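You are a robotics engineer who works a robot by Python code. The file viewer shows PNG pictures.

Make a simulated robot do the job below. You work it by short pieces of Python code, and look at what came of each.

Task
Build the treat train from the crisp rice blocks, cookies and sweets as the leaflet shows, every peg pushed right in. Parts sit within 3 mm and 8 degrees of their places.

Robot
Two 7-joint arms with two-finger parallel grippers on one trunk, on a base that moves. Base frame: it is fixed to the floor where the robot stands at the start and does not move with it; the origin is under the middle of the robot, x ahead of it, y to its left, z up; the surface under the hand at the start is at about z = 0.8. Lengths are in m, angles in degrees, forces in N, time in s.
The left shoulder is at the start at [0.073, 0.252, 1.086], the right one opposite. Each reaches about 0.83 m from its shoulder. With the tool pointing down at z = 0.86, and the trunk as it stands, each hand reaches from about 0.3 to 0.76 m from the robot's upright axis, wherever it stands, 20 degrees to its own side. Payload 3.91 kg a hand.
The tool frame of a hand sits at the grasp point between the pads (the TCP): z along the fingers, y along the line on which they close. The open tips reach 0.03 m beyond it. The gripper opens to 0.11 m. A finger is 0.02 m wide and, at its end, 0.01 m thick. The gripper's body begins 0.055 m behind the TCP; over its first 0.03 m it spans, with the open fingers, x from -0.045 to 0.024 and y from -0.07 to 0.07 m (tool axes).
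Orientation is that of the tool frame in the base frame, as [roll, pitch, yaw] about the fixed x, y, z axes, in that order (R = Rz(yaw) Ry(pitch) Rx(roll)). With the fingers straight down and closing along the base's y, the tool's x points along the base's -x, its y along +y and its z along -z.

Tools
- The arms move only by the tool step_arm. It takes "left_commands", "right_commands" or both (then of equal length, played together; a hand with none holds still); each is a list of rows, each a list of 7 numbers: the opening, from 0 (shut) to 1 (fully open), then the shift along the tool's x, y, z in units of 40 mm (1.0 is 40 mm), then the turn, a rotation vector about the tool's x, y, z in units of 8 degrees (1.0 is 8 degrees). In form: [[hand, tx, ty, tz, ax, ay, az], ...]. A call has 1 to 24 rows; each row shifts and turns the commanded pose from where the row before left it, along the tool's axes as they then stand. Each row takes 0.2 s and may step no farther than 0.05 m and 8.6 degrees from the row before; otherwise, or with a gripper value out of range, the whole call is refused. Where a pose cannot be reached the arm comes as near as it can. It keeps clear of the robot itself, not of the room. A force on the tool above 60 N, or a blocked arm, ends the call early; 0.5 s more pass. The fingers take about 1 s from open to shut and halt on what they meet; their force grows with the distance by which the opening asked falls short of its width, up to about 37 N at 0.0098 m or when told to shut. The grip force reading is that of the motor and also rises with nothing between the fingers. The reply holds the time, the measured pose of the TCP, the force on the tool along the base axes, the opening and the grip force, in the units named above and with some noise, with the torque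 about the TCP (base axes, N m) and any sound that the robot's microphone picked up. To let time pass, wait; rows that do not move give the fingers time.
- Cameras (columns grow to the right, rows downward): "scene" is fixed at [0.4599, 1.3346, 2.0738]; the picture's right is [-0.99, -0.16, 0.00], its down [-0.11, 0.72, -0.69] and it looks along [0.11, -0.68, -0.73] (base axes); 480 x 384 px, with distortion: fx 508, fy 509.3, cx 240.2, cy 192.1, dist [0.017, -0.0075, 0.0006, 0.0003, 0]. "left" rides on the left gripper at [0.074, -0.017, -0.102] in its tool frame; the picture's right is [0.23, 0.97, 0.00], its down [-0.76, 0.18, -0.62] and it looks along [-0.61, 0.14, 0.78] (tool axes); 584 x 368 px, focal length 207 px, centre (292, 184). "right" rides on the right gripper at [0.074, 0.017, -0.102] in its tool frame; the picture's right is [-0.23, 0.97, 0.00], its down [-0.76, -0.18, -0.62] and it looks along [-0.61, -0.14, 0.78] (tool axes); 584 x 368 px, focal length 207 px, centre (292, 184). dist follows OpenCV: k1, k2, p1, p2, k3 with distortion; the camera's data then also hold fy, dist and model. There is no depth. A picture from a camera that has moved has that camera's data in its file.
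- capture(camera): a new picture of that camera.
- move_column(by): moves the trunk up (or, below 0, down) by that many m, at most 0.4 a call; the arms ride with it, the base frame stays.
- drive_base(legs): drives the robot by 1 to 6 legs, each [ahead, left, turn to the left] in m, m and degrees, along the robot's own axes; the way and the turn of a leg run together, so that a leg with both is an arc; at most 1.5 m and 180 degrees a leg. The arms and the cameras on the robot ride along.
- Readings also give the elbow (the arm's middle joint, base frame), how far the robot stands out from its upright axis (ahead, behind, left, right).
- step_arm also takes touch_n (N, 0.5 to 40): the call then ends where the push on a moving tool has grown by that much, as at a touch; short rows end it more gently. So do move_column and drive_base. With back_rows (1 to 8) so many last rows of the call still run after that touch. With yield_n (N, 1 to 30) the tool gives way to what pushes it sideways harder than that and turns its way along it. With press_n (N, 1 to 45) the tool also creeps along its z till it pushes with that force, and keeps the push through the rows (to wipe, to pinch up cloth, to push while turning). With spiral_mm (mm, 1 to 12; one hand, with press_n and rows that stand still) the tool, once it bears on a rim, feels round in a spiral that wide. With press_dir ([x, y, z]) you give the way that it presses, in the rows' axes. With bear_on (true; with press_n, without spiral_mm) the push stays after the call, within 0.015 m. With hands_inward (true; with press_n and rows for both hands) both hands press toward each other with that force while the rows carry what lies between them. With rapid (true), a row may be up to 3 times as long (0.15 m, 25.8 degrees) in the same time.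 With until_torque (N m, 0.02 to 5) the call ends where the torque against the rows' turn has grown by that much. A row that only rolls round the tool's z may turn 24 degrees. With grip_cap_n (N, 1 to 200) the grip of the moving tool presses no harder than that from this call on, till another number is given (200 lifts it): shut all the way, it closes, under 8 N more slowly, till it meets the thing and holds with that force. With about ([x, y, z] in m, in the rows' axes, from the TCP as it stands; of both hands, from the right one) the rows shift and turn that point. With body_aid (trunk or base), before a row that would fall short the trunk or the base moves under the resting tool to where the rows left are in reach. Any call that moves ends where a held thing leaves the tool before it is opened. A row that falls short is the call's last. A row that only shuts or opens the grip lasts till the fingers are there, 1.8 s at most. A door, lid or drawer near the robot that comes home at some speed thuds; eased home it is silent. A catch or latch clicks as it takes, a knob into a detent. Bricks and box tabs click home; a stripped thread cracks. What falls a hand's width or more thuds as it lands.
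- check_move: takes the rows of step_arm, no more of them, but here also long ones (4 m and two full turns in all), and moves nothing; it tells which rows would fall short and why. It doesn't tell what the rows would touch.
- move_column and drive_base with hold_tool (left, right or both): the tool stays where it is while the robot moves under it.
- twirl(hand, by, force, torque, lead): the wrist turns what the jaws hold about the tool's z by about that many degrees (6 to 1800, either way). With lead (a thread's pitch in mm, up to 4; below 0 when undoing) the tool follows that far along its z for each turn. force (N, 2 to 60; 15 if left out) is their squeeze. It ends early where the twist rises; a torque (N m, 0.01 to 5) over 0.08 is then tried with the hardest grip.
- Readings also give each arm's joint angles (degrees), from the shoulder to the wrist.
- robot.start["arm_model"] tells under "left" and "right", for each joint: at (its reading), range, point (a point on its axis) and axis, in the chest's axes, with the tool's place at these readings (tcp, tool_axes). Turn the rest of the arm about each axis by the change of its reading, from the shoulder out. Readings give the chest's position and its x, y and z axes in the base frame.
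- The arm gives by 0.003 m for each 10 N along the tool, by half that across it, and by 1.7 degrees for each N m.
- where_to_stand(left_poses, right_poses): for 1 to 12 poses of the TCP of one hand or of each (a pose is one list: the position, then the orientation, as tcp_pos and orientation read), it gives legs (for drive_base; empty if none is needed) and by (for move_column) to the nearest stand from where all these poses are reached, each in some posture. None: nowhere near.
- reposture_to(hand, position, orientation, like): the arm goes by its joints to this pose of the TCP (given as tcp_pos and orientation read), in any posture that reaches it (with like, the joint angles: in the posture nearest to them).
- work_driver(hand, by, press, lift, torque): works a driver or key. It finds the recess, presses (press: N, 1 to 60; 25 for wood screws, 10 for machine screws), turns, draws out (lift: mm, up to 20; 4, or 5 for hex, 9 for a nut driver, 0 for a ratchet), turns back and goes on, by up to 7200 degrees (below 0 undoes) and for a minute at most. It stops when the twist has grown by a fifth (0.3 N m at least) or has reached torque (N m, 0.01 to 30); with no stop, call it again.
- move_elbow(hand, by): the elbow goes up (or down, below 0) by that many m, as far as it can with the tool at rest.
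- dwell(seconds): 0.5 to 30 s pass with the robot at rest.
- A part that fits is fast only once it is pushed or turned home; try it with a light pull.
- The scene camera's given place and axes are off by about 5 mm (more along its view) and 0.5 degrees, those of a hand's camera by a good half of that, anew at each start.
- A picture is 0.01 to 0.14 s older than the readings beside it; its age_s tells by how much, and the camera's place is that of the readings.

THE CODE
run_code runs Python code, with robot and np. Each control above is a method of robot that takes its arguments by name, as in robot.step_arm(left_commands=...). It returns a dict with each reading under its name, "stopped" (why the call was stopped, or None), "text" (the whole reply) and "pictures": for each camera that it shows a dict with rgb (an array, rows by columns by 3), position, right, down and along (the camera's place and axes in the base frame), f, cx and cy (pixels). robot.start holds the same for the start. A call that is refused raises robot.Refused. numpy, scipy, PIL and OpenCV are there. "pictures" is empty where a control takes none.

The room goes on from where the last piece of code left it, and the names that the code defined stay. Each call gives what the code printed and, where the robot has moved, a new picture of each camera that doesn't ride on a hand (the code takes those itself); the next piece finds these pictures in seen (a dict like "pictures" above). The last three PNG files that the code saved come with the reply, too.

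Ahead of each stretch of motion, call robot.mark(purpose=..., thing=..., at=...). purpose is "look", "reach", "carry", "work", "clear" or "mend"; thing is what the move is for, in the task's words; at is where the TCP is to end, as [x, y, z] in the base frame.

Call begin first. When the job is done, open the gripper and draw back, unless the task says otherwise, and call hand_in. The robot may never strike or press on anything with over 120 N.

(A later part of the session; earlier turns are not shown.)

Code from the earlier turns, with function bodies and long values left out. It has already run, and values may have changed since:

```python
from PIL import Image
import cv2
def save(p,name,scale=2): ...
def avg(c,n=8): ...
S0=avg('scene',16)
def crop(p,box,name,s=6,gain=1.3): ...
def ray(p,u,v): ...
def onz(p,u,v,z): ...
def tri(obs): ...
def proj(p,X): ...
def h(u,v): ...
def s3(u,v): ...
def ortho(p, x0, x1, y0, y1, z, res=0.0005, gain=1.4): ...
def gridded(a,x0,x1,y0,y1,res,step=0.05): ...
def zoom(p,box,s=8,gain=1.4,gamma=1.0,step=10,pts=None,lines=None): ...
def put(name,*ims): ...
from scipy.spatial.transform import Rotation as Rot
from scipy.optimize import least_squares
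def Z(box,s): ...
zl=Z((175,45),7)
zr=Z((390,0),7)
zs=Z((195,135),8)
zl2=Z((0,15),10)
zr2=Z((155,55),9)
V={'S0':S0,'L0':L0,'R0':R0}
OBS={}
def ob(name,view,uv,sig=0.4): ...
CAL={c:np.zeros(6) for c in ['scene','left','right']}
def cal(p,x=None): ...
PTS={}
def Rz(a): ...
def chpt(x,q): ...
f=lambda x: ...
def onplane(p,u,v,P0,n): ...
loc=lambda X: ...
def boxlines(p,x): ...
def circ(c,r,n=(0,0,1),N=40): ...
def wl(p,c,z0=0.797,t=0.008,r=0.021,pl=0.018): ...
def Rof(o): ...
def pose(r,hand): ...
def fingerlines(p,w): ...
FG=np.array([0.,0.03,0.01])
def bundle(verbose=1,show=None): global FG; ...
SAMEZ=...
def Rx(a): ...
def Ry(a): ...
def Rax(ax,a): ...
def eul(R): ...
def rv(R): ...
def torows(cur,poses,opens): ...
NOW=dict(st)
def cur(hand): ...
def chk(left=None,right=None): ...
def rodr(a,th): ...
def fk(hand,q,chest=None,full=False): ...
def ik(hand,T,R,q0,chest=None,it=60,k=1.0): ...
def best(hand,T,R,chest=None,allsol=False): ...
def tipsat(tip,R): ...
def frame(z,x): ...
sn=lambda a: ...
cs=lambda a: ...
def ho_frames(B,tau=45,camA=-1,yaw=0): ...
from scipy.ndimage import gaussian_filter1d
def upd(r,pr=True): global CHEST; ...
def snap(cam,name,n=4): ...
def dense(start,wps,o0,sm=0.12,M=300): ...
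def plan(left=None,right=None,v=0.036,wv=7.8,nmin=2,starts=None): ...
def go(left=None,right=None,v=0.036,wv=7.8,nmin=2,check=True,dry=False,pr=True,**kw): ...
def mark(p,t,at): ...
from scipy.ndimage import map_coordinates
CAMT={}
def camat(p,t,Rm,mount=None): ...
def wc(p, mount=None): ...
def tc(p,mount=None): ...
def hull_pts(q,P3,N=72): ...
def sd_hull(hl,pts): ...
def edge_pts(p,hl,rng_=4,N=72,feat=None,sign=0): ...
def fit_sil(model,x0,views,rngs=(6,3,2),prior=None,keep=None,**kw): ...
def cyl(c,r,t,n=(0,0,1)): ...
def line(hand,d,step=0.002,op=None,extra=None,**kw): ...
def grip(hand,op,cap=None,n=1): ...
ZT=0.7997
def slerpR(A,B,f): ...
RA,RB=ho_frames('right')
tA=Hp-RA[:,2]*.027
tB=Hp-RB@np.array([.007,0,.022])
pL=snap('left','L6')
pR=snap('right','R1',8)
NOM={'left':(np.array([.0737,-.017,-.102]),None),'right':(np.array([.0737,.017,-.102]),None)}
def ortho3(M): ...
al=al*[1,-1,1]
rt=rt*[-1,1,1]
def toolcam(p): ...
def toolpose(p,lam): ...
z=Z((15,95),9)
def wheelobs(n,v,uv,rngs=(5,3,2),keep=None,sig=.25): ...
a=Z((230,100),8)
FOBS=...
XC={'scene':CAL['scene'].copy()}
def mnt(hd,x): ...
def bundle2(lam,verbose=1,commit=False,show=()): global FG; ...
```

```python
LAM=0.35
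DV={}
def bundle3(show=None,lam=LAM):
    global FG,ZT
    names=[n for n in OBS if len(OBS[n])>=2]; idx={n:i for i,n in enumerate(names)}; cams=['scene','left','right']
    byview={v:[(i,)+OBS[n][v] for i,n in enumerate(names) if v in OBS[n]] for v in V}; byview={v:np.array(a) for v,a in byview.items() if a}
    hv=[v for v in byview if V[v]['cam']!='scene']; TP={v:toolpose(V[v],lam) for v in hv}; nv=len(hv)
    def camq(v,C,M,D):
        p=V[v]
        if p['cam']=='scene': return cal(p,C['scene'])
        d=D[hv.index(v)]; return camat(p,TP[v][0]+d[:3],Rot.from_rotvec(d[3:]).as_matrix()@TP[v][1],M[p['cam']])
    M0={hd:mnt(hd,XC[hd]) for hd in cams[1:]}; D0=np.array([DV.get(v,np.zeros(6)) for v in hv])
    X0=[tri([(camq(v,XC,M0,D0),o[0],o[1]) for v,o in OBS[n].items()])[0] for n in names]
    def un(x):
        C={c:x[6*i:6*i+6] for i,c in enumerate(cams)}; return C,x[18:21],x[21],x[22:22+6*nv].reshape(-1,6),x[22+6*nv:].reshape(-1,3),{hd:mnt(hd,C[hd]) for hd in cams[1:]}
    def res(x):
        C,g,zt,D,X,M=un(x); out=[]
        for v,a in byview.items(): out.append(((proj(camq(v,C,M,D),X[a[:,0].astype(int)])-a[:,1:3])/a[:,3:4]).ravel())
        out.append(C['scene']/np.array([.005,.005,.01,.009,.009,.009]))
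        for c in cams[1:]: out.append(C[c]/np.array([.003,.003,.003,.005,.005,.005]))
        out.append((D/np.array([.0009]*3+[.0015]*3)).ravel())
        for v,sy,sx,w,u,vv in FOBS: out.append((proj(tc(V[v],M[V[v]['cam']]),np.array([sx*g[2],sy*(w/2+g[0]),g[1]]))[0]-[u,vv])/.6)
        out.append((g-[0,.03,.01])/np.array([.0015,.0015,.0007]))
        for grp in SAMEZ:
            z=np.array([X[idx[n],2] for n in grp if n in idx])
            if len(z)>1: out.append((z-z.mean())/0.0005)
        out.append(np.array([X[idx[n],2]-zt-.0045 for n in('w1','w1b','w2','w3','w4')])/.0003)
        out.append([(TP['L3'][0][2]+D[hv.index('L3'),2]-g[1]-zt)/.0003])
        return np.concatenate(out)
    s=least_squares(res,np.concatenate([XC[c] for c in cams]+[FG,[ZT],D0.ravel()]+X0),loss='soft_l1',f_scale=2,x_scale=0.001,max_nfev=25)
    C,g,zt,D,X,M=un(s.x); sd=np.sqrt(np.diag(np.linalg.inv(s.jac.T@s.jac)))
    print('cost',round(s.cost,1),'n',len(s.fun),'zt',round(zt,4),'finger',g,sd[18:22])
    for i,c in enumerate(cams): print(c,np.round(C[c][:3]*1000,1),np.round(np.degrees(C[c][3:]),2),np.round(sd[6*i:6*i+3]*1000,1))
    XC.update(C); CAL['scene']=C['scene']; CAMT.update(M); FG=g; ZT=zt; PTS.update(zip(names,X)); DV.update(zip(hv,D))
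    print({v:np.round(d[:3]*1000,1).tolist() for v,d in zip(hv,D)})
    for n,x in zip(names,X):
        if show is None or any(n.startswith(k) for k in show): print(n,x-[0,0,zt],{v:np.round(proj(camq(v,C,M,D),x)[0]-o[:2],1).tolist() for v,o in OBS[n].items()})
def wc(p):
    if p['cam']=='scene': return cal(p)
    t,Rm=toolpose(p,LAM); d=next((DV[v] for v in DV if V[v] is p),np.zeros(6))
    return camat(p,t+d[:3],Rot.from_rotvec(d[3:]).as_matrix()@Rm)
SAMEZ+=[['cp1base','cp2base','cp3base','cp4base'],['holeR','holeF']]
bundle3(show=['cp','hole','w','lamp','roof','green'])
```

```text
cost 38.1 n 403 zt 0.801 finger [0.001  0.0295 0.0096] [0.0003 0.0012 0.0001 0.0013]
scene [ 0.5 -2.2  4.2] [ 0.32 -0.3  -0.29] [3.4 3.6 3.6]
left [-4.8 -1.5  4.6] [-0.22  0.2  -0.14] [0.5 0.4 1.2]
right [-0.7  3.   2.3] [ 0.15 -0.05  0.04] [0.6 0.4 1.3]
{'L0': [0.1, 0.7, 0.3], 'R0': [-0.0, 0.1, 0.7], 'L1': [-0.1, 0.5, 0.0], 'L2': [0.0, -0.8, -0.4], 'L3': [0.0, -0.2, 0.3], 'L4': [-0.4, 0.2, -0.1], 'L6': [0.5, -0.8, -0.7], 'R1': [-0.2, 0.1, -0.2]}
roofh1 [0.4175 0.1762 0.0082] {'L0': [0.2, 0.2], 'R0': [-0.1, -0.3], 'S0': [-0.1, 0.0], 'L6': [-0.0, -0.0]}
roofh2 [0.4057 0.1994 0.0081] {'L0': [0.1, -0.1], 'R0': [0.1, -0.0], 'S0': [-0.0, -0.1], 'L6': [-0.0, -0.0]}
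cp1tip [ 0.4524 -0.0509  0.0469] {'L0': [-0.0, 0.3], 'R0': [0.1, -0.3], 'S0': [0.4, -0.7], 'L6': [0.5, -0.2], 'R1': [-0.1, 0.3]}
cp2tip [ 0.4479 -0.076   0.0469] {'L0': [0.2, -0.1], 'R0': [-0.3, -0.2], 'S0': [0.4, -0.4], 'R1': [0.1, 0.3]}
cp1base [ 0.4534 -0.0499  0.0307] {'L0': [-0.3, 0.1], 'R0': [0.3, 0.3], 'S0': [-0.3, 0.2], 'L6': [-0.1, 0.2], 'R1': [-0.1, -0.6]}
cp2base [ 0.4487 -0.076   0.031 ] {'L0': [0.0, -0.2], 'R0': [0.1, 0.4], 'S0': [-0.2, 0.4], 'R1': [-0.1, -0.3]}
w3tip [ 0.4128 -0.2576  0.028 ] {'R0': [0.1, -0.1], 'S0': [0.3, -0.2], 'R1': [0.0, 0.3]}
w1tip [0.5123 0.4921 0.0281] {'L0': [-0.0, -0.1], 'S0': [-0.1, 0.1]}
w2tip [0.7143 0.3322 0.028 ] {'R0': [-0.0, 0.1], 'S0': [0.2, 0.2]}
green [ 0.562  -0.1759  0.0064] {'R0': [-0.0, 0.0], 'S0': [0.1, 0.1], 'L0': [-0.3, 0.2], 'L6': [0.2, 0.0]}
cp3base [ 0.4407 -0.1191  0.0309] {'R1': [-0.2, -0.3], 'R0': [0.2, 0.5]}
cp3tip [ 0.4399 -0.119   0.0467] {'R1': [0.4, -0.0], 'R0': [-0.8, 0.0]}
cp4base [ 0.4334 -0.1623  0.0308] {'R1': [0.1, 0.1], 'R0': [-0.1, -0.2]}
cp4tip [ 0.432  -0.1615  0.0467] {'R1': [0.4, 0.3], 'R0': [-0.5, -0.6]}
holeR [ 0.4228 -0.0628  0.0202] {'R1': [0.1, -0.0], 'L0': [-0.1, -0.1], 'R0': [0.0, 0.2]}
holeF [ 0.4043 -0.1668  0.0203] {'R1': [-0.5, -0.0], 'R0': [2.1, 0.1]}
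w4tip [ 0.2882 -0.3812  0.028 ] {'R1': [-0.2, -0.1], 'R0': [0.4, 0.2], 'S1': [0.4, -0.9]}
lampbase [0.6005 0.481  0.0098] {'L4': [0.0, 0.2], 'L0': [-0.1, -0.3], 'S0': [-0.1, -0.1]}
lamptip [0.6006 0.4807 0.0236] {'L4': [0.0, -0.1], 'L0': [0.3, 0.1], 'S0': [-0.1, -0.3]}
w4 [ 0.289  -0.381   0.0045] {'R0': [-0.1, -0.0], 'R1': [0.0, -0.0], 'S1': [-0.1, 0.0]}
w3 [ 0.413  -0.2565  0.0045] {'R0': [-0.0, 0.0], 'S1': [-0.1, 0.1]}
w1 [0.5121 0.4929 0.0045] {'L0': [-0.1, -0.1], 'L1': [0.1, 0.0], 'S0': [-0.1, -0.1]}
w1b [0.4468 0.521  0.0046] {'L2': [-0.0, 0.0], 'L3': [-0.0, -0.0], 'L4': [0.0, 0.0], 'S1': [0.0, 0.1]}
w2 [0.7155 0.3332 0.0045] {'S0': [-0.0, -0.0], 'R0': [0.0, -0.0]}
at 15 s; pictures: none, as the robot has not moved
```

```python
pg=np.array([(PTS['cp%dbase'%i]+PTS['cp%dtip'%i])/2 for i in (1,2,3,4)])[:,:2]
dv=np.linalg.svd(pg-pg.mean(0))[2][0]; dv*=np.sign(dv@(pg[3]-pg[0])); yawc=np.degrees(np.arctan2(dv[1],dv[0])); Rc_=Rz(yawc); Xc,Yc,Zc=Rc_.T
Cc=np.array([*(pg.mean(0)+dv*((pg[2]-pg.mean(0))@dv)),ZT]); print(Cc,yawc,(pg-Cc[:2])@dv)
def rect(q,O,ex,ey,xr,yr,res=0.0002,gain=1.8,step=0.01,marks=None):
    xs=np.arange(xr[0],xr[1],res); ys=np.arange(yr[1],yr[0],-res); X,Y=np.meshgrid(xs,ys)
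    uv=proj(q,np.array(O)+X.reshape(-1,1)*np.array(ex)+Y.reshape(-1,1)*np.array(ey)).astype(np.float32).reshape(X.shape+(2,))
    a=np.clip(cv2.remap(q['flt'].astype(np.float32),uv[...,0],uv[...,1],cv2.INTER_CUBIC)*gain,0,255).astype(np.uint8)
    for x in np.arange(np.ceil(xr[0]/step)*step,xr[1],step):
        c=int(round((x-xr[0])/res)); cv2.putText(a,'%d'%round(x*1000),(c-8,12),0,0.38,(255,255,0),1)
        for y in np.arange(np.ceil(yr[0]/step)*step,yr[1],step): cv2.drawMarker(a,(c,int(round((yr[1]-y)/res))),(0,255,255),cv2.MARKER_CROSS,3,1)
    for y in np.arange(np.ceil(yr[0]/step)*step,yr[1],step): cv2.putText(a,'%d'%round(y*1000),(0,int(round((yr[1]-y)/res))+4),0,0.38,(255,255,0),1)
    for m in (marks or []): cv2.circle(a,(int(round((m[0]-xr[0])/res*16)),int(round((yr[1]-m[1])/res*16))),int(m[2]/res*16),(0,255,0),1,cv2.LINE_AA,4)
    return a
def putv(name,*ims):
    Wd=max(i.shape[1] for i in ims); Image.fromarray(np.vstack([np.pad(i,((0,4),(0,Wd-i.shape[1]),(0,0))) for i in ims])).save(name)
putv('a.png',*[rect(wc(V[v]),Cc-.027*Yc,Xc,Zc,(-.1,.1),(-.01,.045),.00014,marks=[(-.053,.022,.006),(.053,.022,.006)]) for v in('R1','L0')])
putv('b.png',*[rect(wc(V[v]),Cc+.031*Zc,Xc,Yc,(-.1,.1),(-.04,.04),.00014,gain=1.5) for v in('R1','R0')])
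```

```text
[ 0.4404 -0.1191  0.801 ] -100.31256262775935 [-0.0699 -0.0438  0.      0.0435]
at 15 s; pictures: a.png, b.png
```

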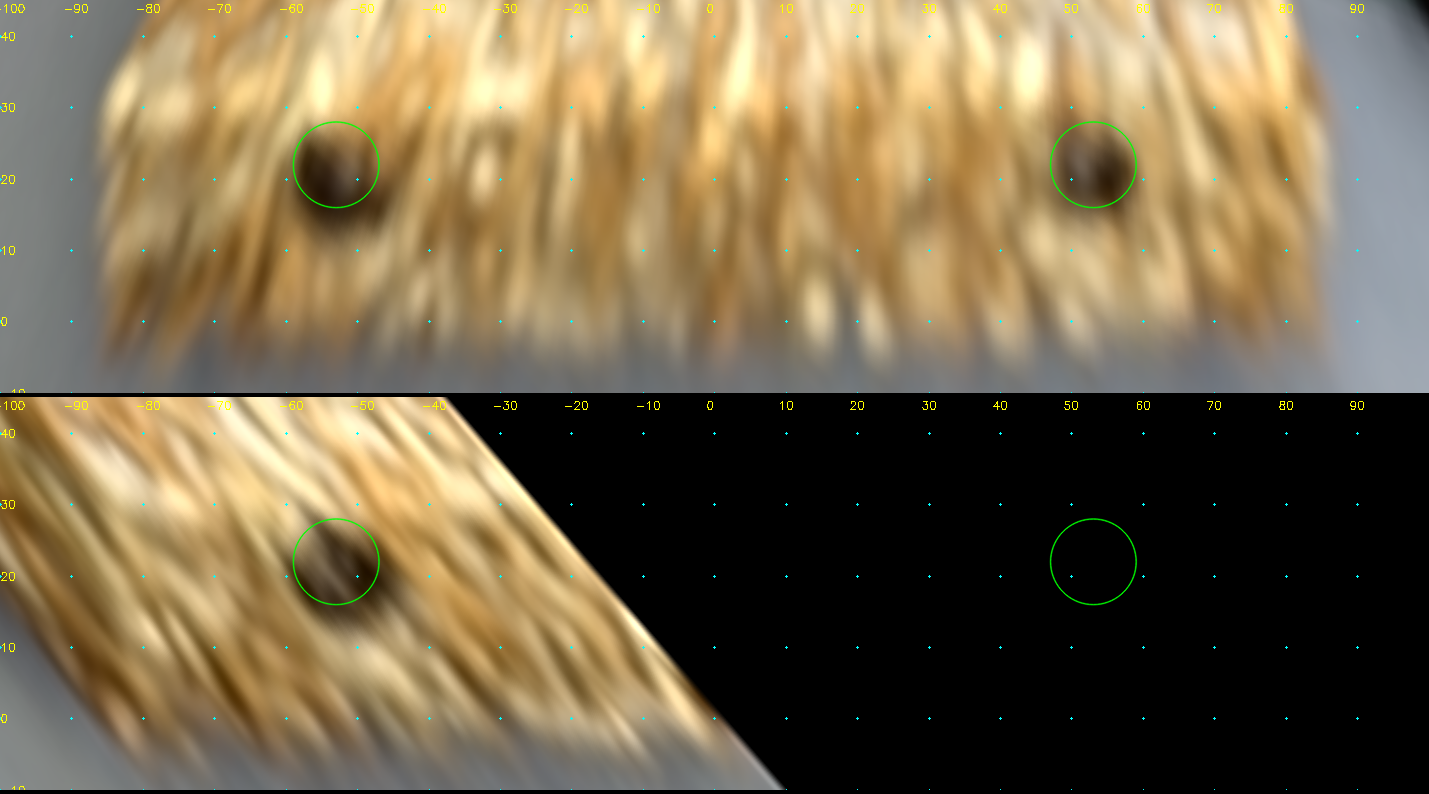

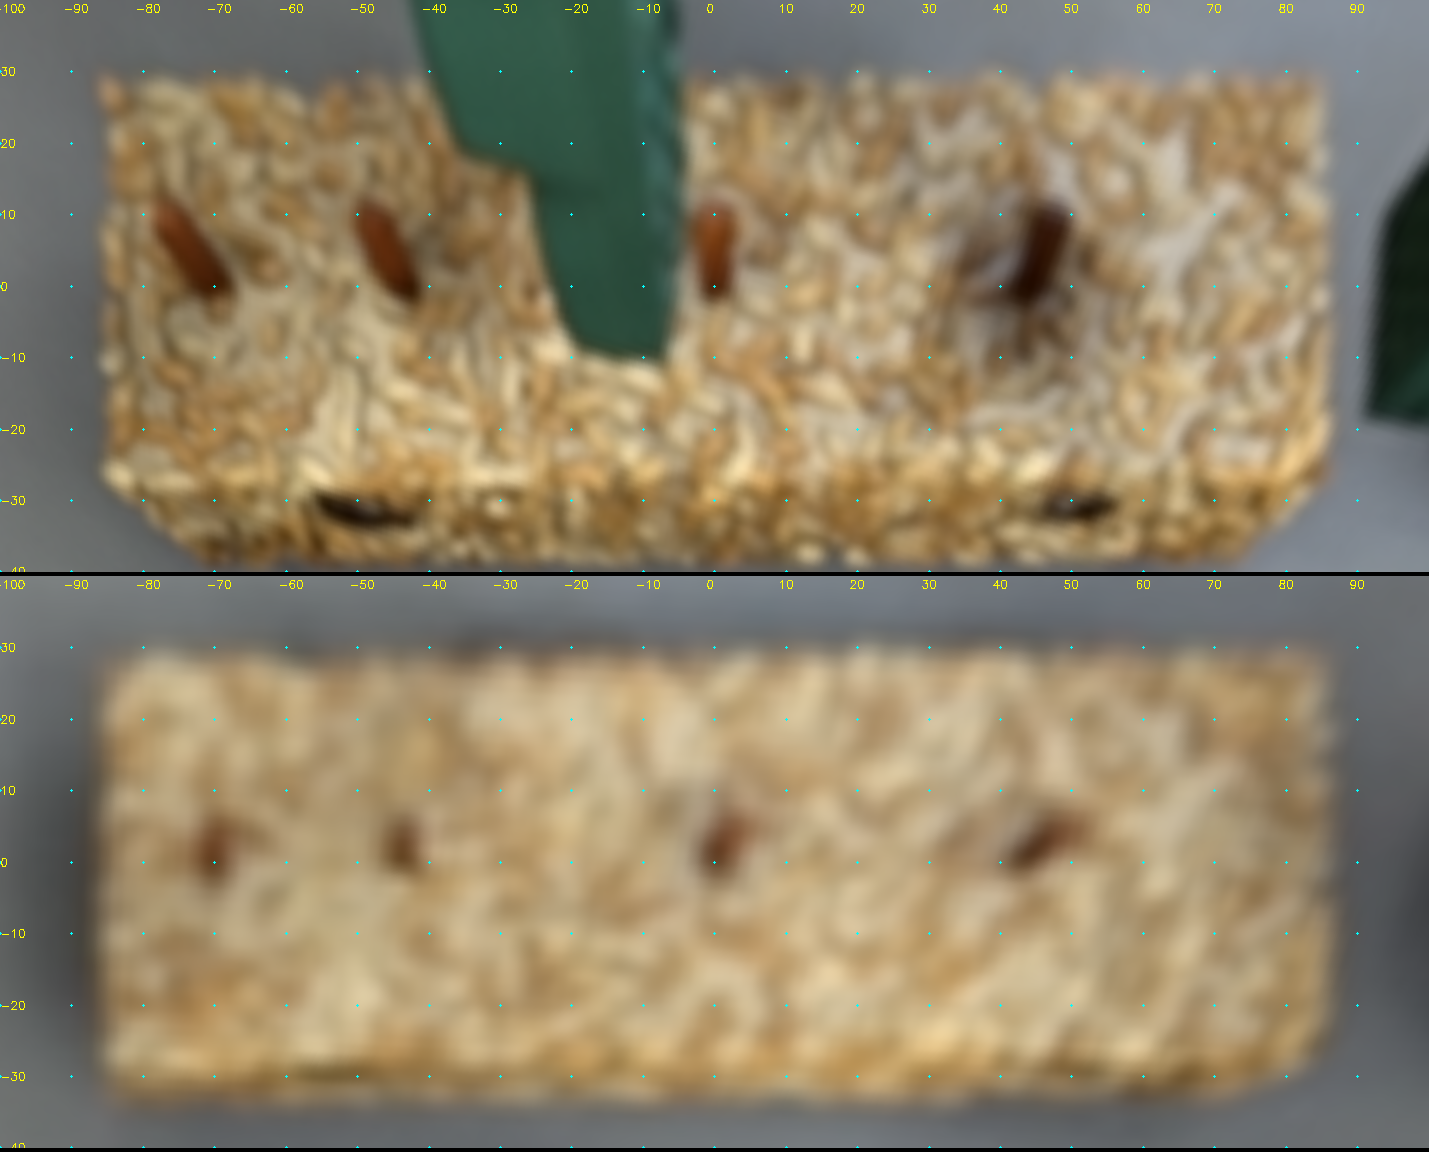

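```python
mark('carry','cookie wheel 1',tA)
go(left=[(tA,RA)],right=[(tB-RB[:,2]*.055,RB,.58)],v=0.036)
pL=snap('left','L7');pR=snap('right','R2')
save(pL,'a.png');save(pR,'b.png')
```

```text
l [0.4799, -0.0651, 0.9395] [-135.1, 0.1, 179.9] F [-0.3, 0.4, -0.3] w 0.0406 21.5 q [108, 24, -77, 103, -88, 57, -105]
r [0.4808, -0.1375, 0.9702] [180.0, -44.9, 89.8] F [-0.5, -0.3, -0.3] w 0.0637 0.0 q [116, 55, -81, 112, -63, 59, -40]
  > left joints allow a turn about the tool's z of: [60.0, -280.0]
  > right joints allow a turn about the tool's z of: [250.0, -130.0]
at 18 s; pictures: scene, a.png, b.png
```

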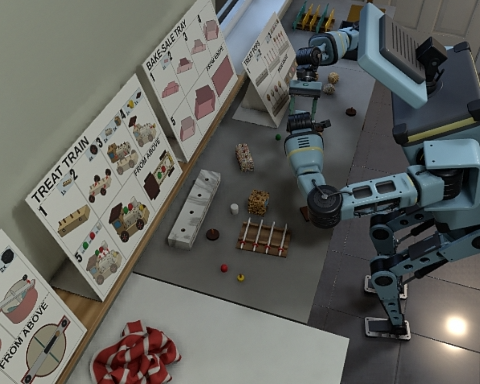

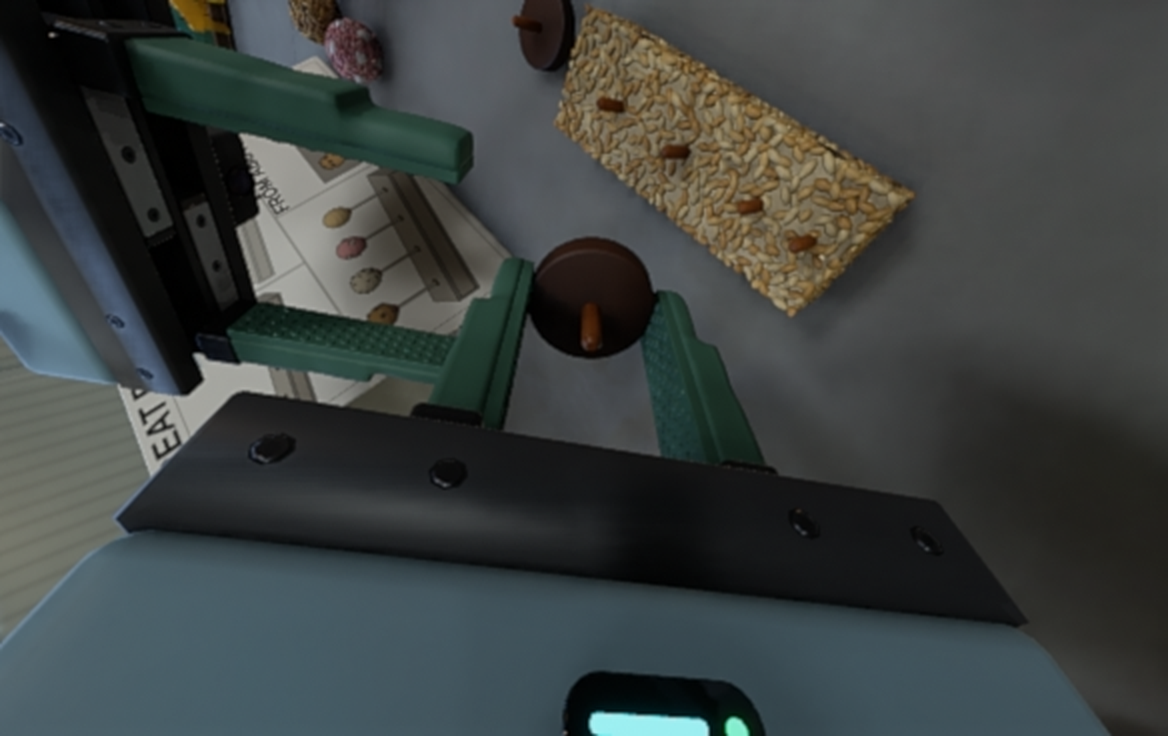

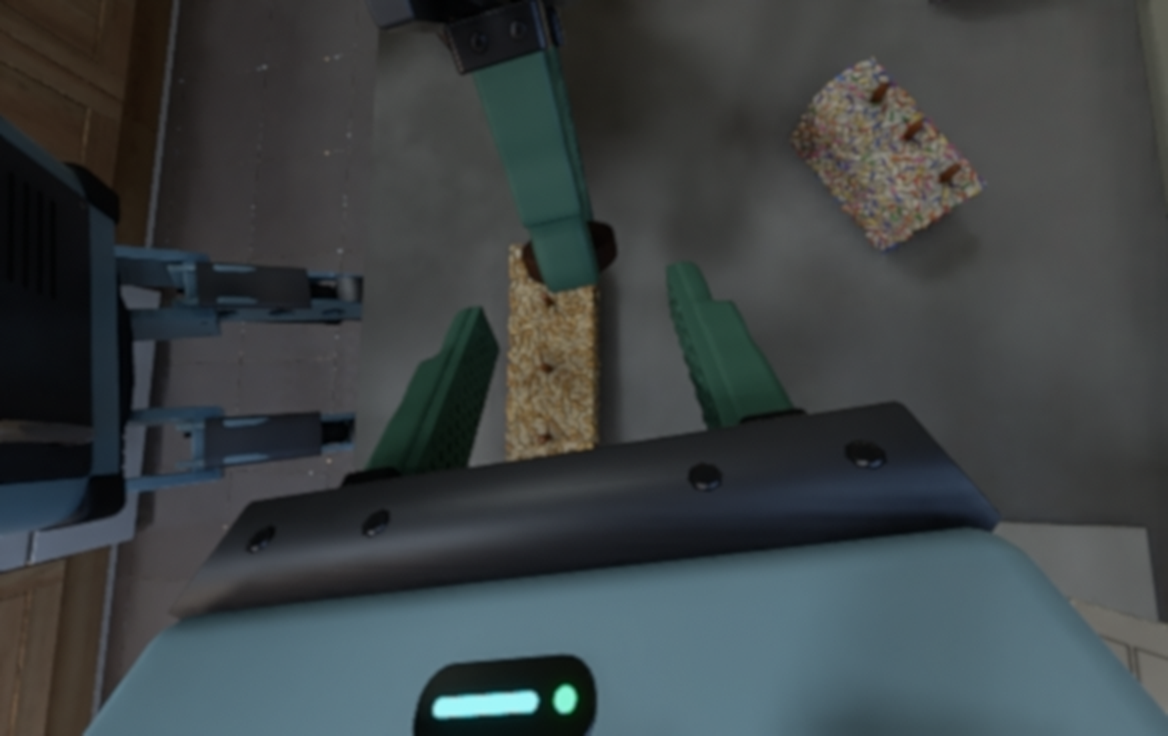

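```python
def fing(t,Rm,w,zb=-0.0):
    L=[]
    for sg in(-1,1):
        y=sg*(w/2+FG[0]); y2=y+sg*.009; hw=FG[2]; zt=FG[1]
        L.append(t+np.array([[hw,y,zb],[hw,y,zt],[-hw,y,zt],[-hw,y,zb]])@Rm.T)
        L.append(t+np.array([[hw,y,zt],[hw,y2,zt],[-hw,y2,zt],[-hw,y,zt]])@Rm.T)
    return L
def wheel3(c,n,r=.021,t=.009,pl=.021,pr=.003):  # c = centre of the disc
    n=np.array(n); return [circ(c-n*t/2,r,n),circ(c+n*t/2,r,n),np.array([c+n*t/2,c+n*(t/2+pl)]),circ(c+n*(t/2+pl-.002),pr,n),circ(c+n*t/2,pr,n)]
def ov(q,L): return [proj(q,l) for l in L]
# wheel in the left hand
q=tc(pL); x,E,m=fit_sil(lambda x:cyl([x[0],x[1],x[2]],.021,.009,(0,0,-1)),[0,0,.031],[q],rngs=(4,3,2),sign=1,keep=lambda i,e:np.abs(e[:,0]-295)<26); print(x,m)
wA=np.array([x[0],x[1],x[2]-.0045])
TA_,RA_=toolpose(pL,LAM); TB_,RB_=toolpose(pR,LAM)
print('cam-tcp',toolcam(pL)[0]-cur('left')[0],toolcam(pR)[0]-cur('right')[0])
cw=TA_+RA_@wA; nw=-RA_[:,2]; print('wheel in B',RB_.T@(cw-TB_),RB_.T@nw)
L=wheel3(cw,nw)+fing(TA_,RA_,.0406)+fing(TB_,RB_,.0637)
put('a.png',zoom(pL,(170,40,340,200),8,gain=2,lines=ov(wc(pL),L)))
put('b.png',zoom(pR,(225,70,360,190),6,gain=2,lines=ov(wc(pR),L)),zoom(pR,(245,95,325,160),9,gain=2.5))
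```

```text
[0.0006 0.0002 0.0322] 0.08933462367802045
cam-tcp [-0.0009  0.0017  0.0005] [ 0.0011 -0.      0.0014]
wheel in B [ 0.0021 -0.0024  0.0737] [ 1.     -0.0035 -0.0038]
at 18 s; pictures: a.png, b.png
```

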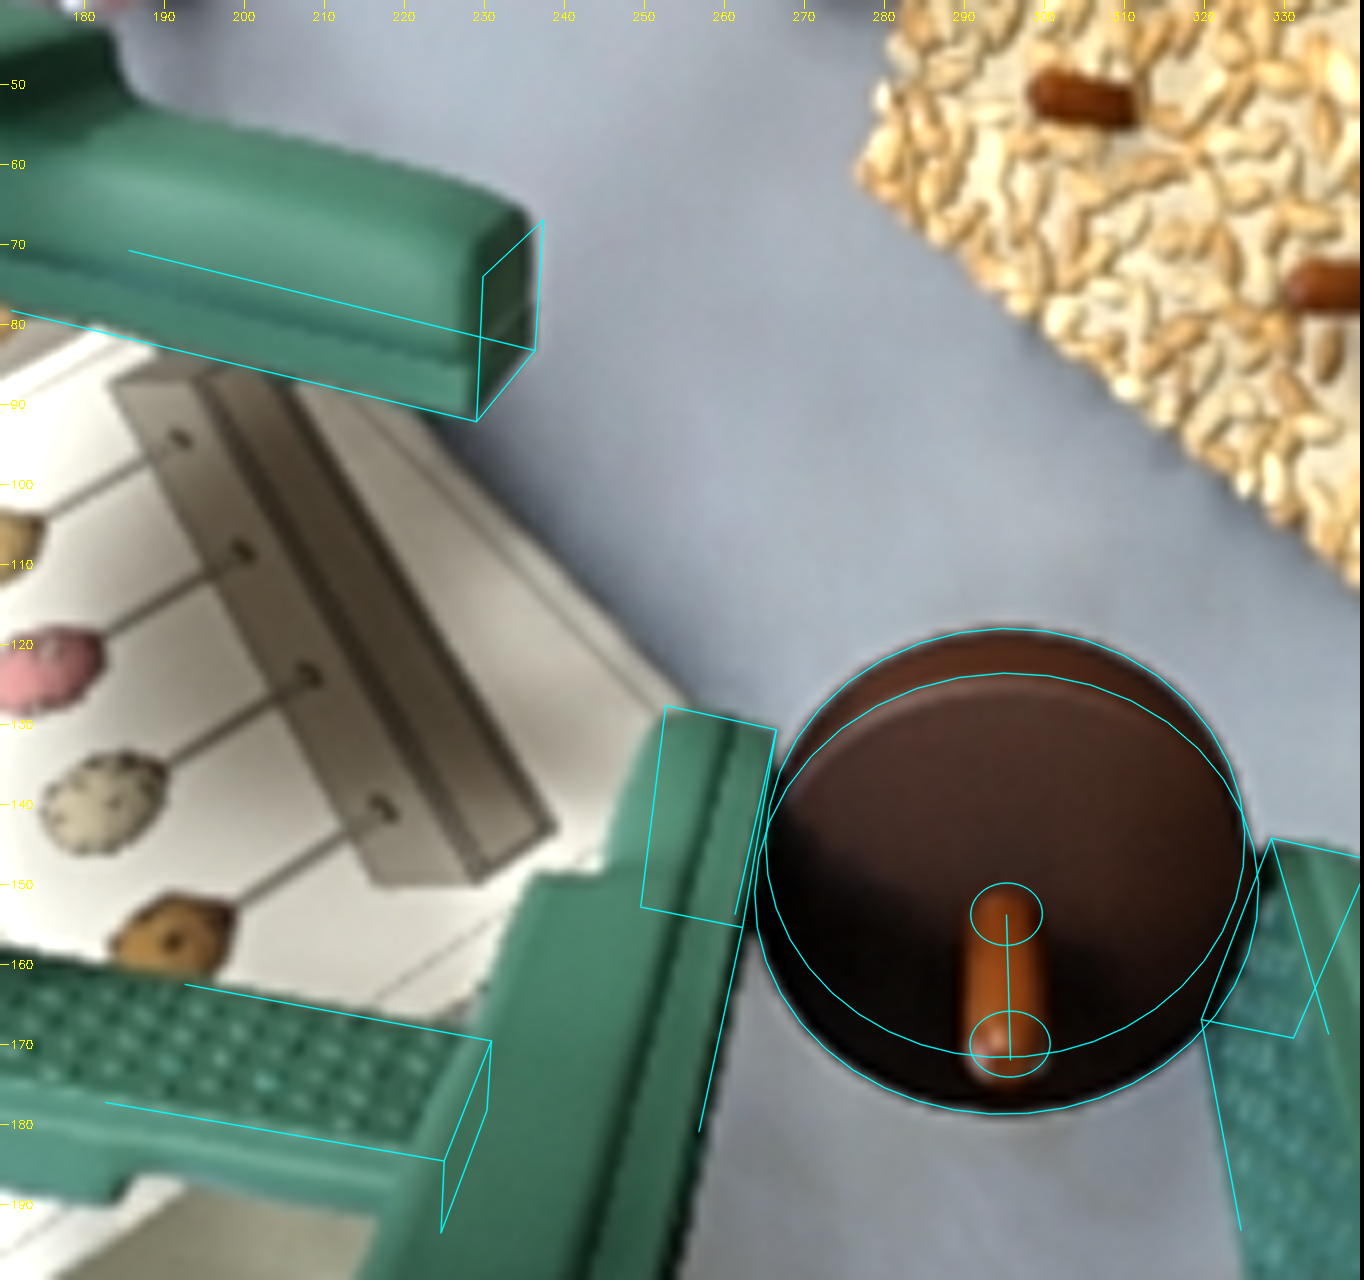

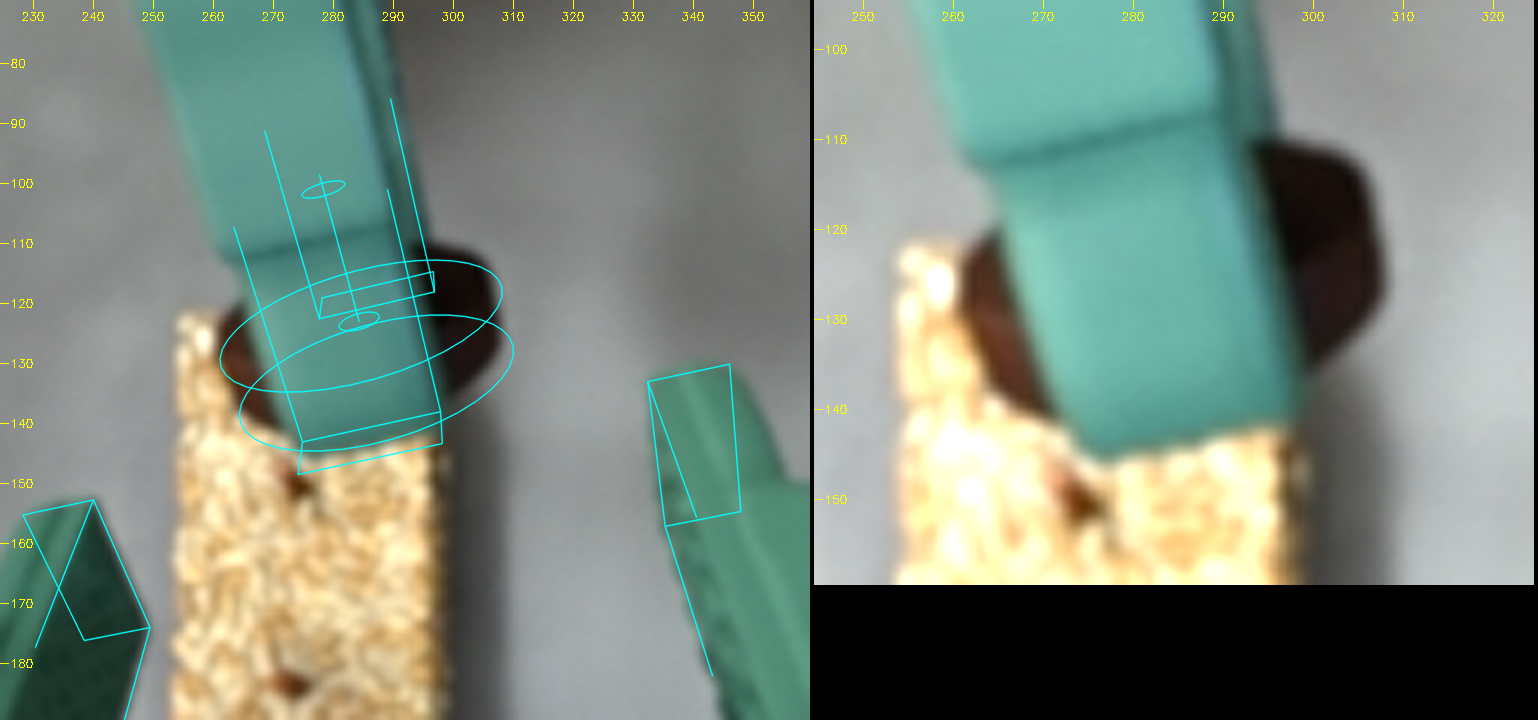

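```python
def seg(a,b,n=12): return np.linspace(np.array(a,float),np.array(b,float),n)
def edgefit(curves,x0,rngs=(5,3,2),prior=None,draw=False):
    # curves(x) -> list of (picture, uv array (n,2)); each a visible stretch of edge
    x=np.array(x0,float)
    for rg in rngs:
        T=[]
        for p,uv in curves(x):
            tn=np.gradient(uv,axis=0); n=np.stack([tn[:,1],-tn[:,0]],1); n/=np.linalg.norm(n,axis=1)[:,None]+1e-9
            d=np.arange(-rg,rg+.01,.1); G=uv[:,None]+d[None,:,None]*n[:,None]
            im=p.get('feat'); im=np.sqrt(p['flt']) if im is None else im
            g=np.stack([gaussian_filter1d(map_coordinates(im[...,k],[G[...,1],G[...,0]],order=1,mode='nearest'),5,axis=1,order=1) for k in range(im.shape[-1])],-1)
            g=np.linalg.norm(g,axis=-1); i=g.argmax(1); ok=(i>3)&(i<len(d)-4)
            T.append((G[np.arange(len(uv)),i],n,ok))
        def f(y):
            o=[(((uv-e)*n).sum(1)*ok) for (p,uv),(e,n,ok) in zip(curves(y),T)]
            if prior is not None: o.append((y-np.array(x0))/np.array(prior))
            return np.concatenate(o)
        s=least_squares(f,x,loss='cauchy',f_scale=0.5,x_scale=1e-3); x=s.x
    sd=np.sqrt(np.diag(np.linalg.inv(s.jac.T@s.jac)))
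    return x,sd,np.median(np.abs(s.fun))
def arc(c,r,e1,e2,a0,a1,n=10):
    a=np.radians(np.linspace(a0,a1,n)); return c+r*(np.outer(np.cos(a),e1)+np.outer(np.sin(a),e2))
def ho_measure(pA,pB,wA,r=.021,th=.009,pl=.022,box=None):
    TA_,RA_=toolpose(pA,LAM); TB_,RB_=toolpose(pB,LAM); qA=camat(pA,TA_,RA_); qB=camat(pB,TB_,RB_)
    nw=-RA_[:,2]; hw=FG[2]; zt=FG[1]; yB=pB['w']/2+FG[0]
    sB=np.sign((qA['position']-TB_)@RB_[:,1]); sA=-np.sign(RA_[:,1]@RB_[:,2]); yA=sA*(pA['w']/2+FG[0])
    def curves(d):
        d=RB_@d; cw=TA_+RA_@wA+d; C=[]
        e1=RB_[:,1]; e2=RB_[:,2]; sd_=np.sign((qB['position']-TB_)@e1)
        # far arc of the inner face and near arc of the outer face, beside A's finger
        C.append((pB,proj(qB,arc(cw+nw*th/2,r,e1*sd_,e2,5,40,8))))
        C.append((pB,proj(qB,arc(cw-nw*th/2,r,e1*sd_,e2,-35,-5,8))))
        C.append((pB,proj(qB,arc(cw+nw*th/2,r,-e1*sd_,e2,10,30,5))))
        C.append((pB,proj(qB,arc(cw-nw*th/2,r,-e1*sd_,e2,-35,-5,6))))
        # B's near finger in A's camera
        P=lambda a,b,n:proj(qA,TB_-d+seg(a,b,n)@RB_.T)
        C.append((pA,P([hw,sB*yB,-.01],[hw,sB*yB,zt-.002],10)))
        C.append((pA,P([-hw,sB*yB,zt],[-hw,sB*(yB+.006),zt],5)))
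        C.append((pA,P([-hw,-sB*yB,-.012],[-hw,-sB*yB,zt-.012],6)))
        return C
    d,sd,m=edgefit(curves,[0,0,0],prior=[.004]*3)
    cw=TA_+RA_@wA+RB_@d; wB=RB_.T@(cw-TB_); print('d',d,'sd',sd,round(m,2),'wheel in B',wB,'axis',RB_.T@nw)
    C=curves(d); cA=proj(qA,cw-RB_@d)[0].astype(int); cB=proj(qB,cw)[0].astype(int)
    put('a.png',zoom(pA,(cA[0]-90,cA[1]-95,cA[0]+70,cA[1]+55),5,gain=2,lines=[c for p,c in C if p is pA]+ov(qA,wheel3(cw-RB_@d,nw,r,th,pl))),
        zoom(pB,(cB[0]-60,cB[1]-50,cB[0]+60,cB[1]+50),6,gain=2,lines=[c for p,c in C if p is pB]))
    return wB
wB=ho_measure(pL,pR,wA)
```

```text
d [ 0.0021 -0.0007  0.0009] sd [0.0005 0.0002 0.0004] 0.43 wheel in B [ 0.0043 -0.0031  0.0746] axis [ 1.     -0.0035 -0.0038]
at 18 s; pictures: a.png
```

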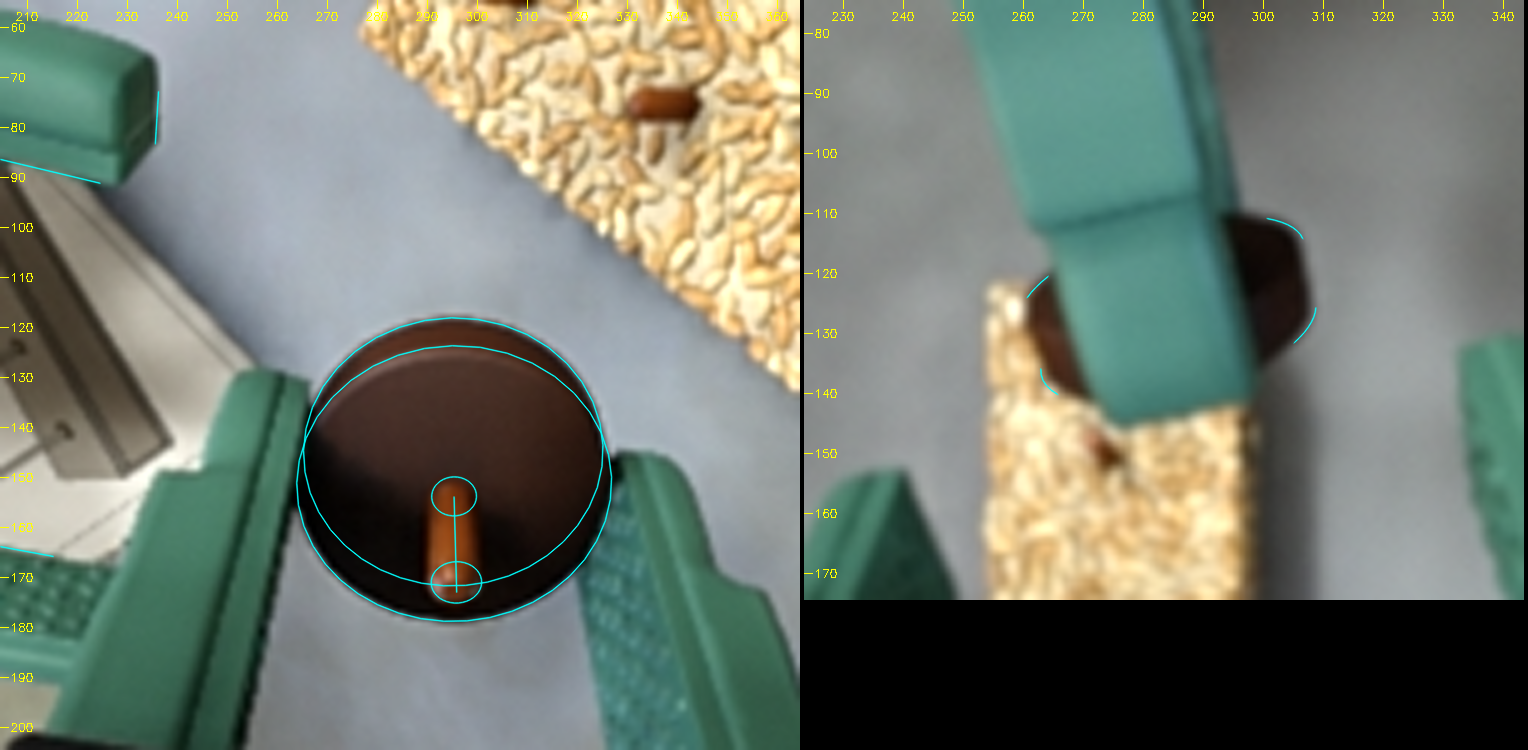

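```python
WB=np.array([.007,0,.022])
t,Rm=cur('right'); g=t+Rm@(wB-WB)
mark('reach','cookie wheel 1',g)
go(right=[(g,Rm,.5)],v=0.02)
pL=snap('left','L8');pR=snap('right','R3')
wB=ho_measure(pL,pR,wA)
```

```text
l [0.4798, -0.0649, 0.9397] [-135.1, 0.1, -180.0] F [-0.2, -0.1, 0.1] w 0.0406 21.6 q [108, 24, -77, 103, -88, 57, -105]
r [0.4778, -0.1021, 0.9307] [-179.8, -45.0, 89.8] F [0.3, 0.5, -0.7] w 0.055 0.1 q [113, 51, -84, 113, -70, 54, -36]
  > right joints allow a turn about the tool's z of: [260.0, -140.0]
d [ 0.0051 -0.0012 -0.0053] sd [0.0004 0.0002 0.0006] 0.37 wheel in B [ 0.0113 -0.0002  0.0149] axis [ 1.     -0.0047 -0.0019]
at 20 s; pictures: scene, a.png
```

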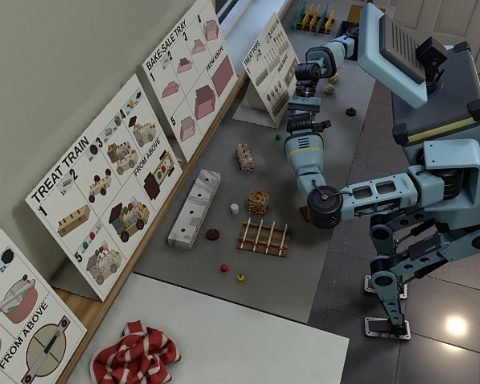

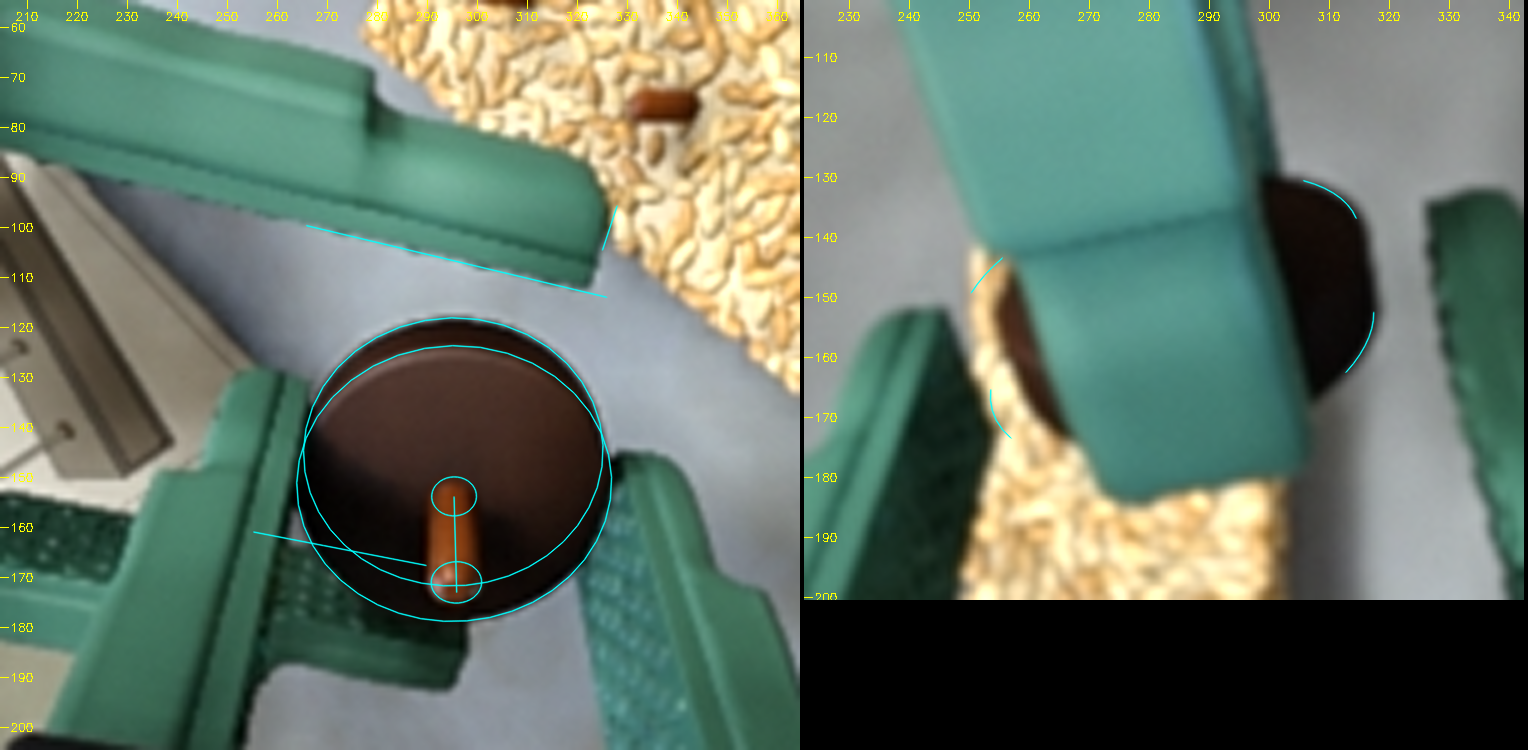

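```python
def green(p):
    f=p['flt']; g=(f[...,1]-f[...,0])/(f[...,1]+f[...,0]+8); return {'flt':f,'feat':np.clip((g-.03)/.16,0,1)[...,None]}
def dark(p,lo=28,hi=62):
    f=p['flt']; return {'flt':f,'feat':np.clip((f[...,1]-lo*.5)/(hi-lo*.5),0,1)[...,None]}
def ho_measure(pA,pB,wA,r=.021,th=.009,pl=.022,d0=(0,0,0),rngs=(5,3,2),fB=None):
    TA_,RA_=toolpose(pA,LAM); TB_,RB_=toolpose(pB,LAM); qA=camat(pA,TA_,RA_); qB=camat(pB,TB_,RB_)
    nw=-RA_[:,2]; hw=FG[2]; zt=FG[1]; yB=pB['w']/2+FG[0]
    sB=np.sign((qA['position']-TB_)@RB_[:,1]); gA=green(pA); dB=fB or dark(pB)
    def curves(d):
        d=RB_@d; cw=TA_+RA_@wA+d; C=[]
        e1=RB_[:,1]; e2=RB_[:,2]; sd_=np.sign((qB['position']-TB_)@e1)
        C.append((dB,proj(qB,arc(cw+nw*th/2,r,e1*sd_,e2,5,40,8))))
        C.append((dB,proj(qB,arc(cw-nw*th/2,r,e1*sd_,e2,-35,-5,8))))
        C.append((dB,proj(qB,arc(cw+nw*th/2,r,-e1*sd_,e2,5,18,4))))
        C.append((dB,proj(qB,arc(cw-nw*th/2,r,-e1*sd_,e2,-25,-5,5))))
        P=lambda a,b,n:proj(qA,TB_-d+seg(a,b,n)@RB_.T)
        C.append((gA,P([hw,sB*yB,-.02],[hw,sB*yB,zt-.003],10)))
        far=(cw-TB_)@RB_[:,2]>.05
        xs=-hw if far else hw
        C.append((gA,P([xs,sB*(yB+.001),zt],[xs,sB*(yB+.006),zt],6)))
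        if far: C.append((gA,P([-hw,-sB*yB,-.012],[-hw,-sB*yB,zt-.012],6)))
        else: C.append((gA,P([-hw,-sB*yB,-.035],[-hw,-sB*yB,-.018],6)))
        return C
    d,sd,m=edgefit(curves,d0,rngs=rngs,prior=[.003]*3)
    cw=TA_+RA_@wA+RB_@d; wB=RB_.T@(cw-TB_); print('d',d,'sd',sd,round(m,2),'wheel in B',wB,'axis',RB_.T@nw)
    C=curves(d); cA=proj(qA,cw-RB_@d)[0].astype(int); cB=proj(qB,cw)[0].astype(int)
    put('a.png',zoom(pA,(cA[0]-90,cA[1]-95,cA[0]+70,cA[1]+55),5,gain=2,lines=[c for p,c in C if p is gA]+ov(qA,wheel3(cw-RB_@d,nw,r,th,pl))),
        zoom(pB,(cB[0]-60,cB[1]-50,cB[0]+60,cB[1]+50),6,gain=2,lines=[c for p,c in C if p is dB]))
    return wB,d
wB,d=ho_measure(V['L7'],V['R2'],wA)
wB,d=ho_measure(pL,pR,wA,d0=d,rngs=(3,2,2))
```

```text
d [ 0.0019 -0.0006  0.0012] sd [0.0004 0.0003 0.0003] 0.63 wheel in B [ 0.0041 -0.0029  0.0749] axis [ 1.     -0.0035 -0.0038]
d [ 0.0018 -0.0001  0.0002] sd [0.0005 0.0003 0.0003] 0.39 wheel in B [0.008  0.0009 0.0203] axis [ 1.     -0.0047 -0.0019]
at 20 s; pictures: a.png
```

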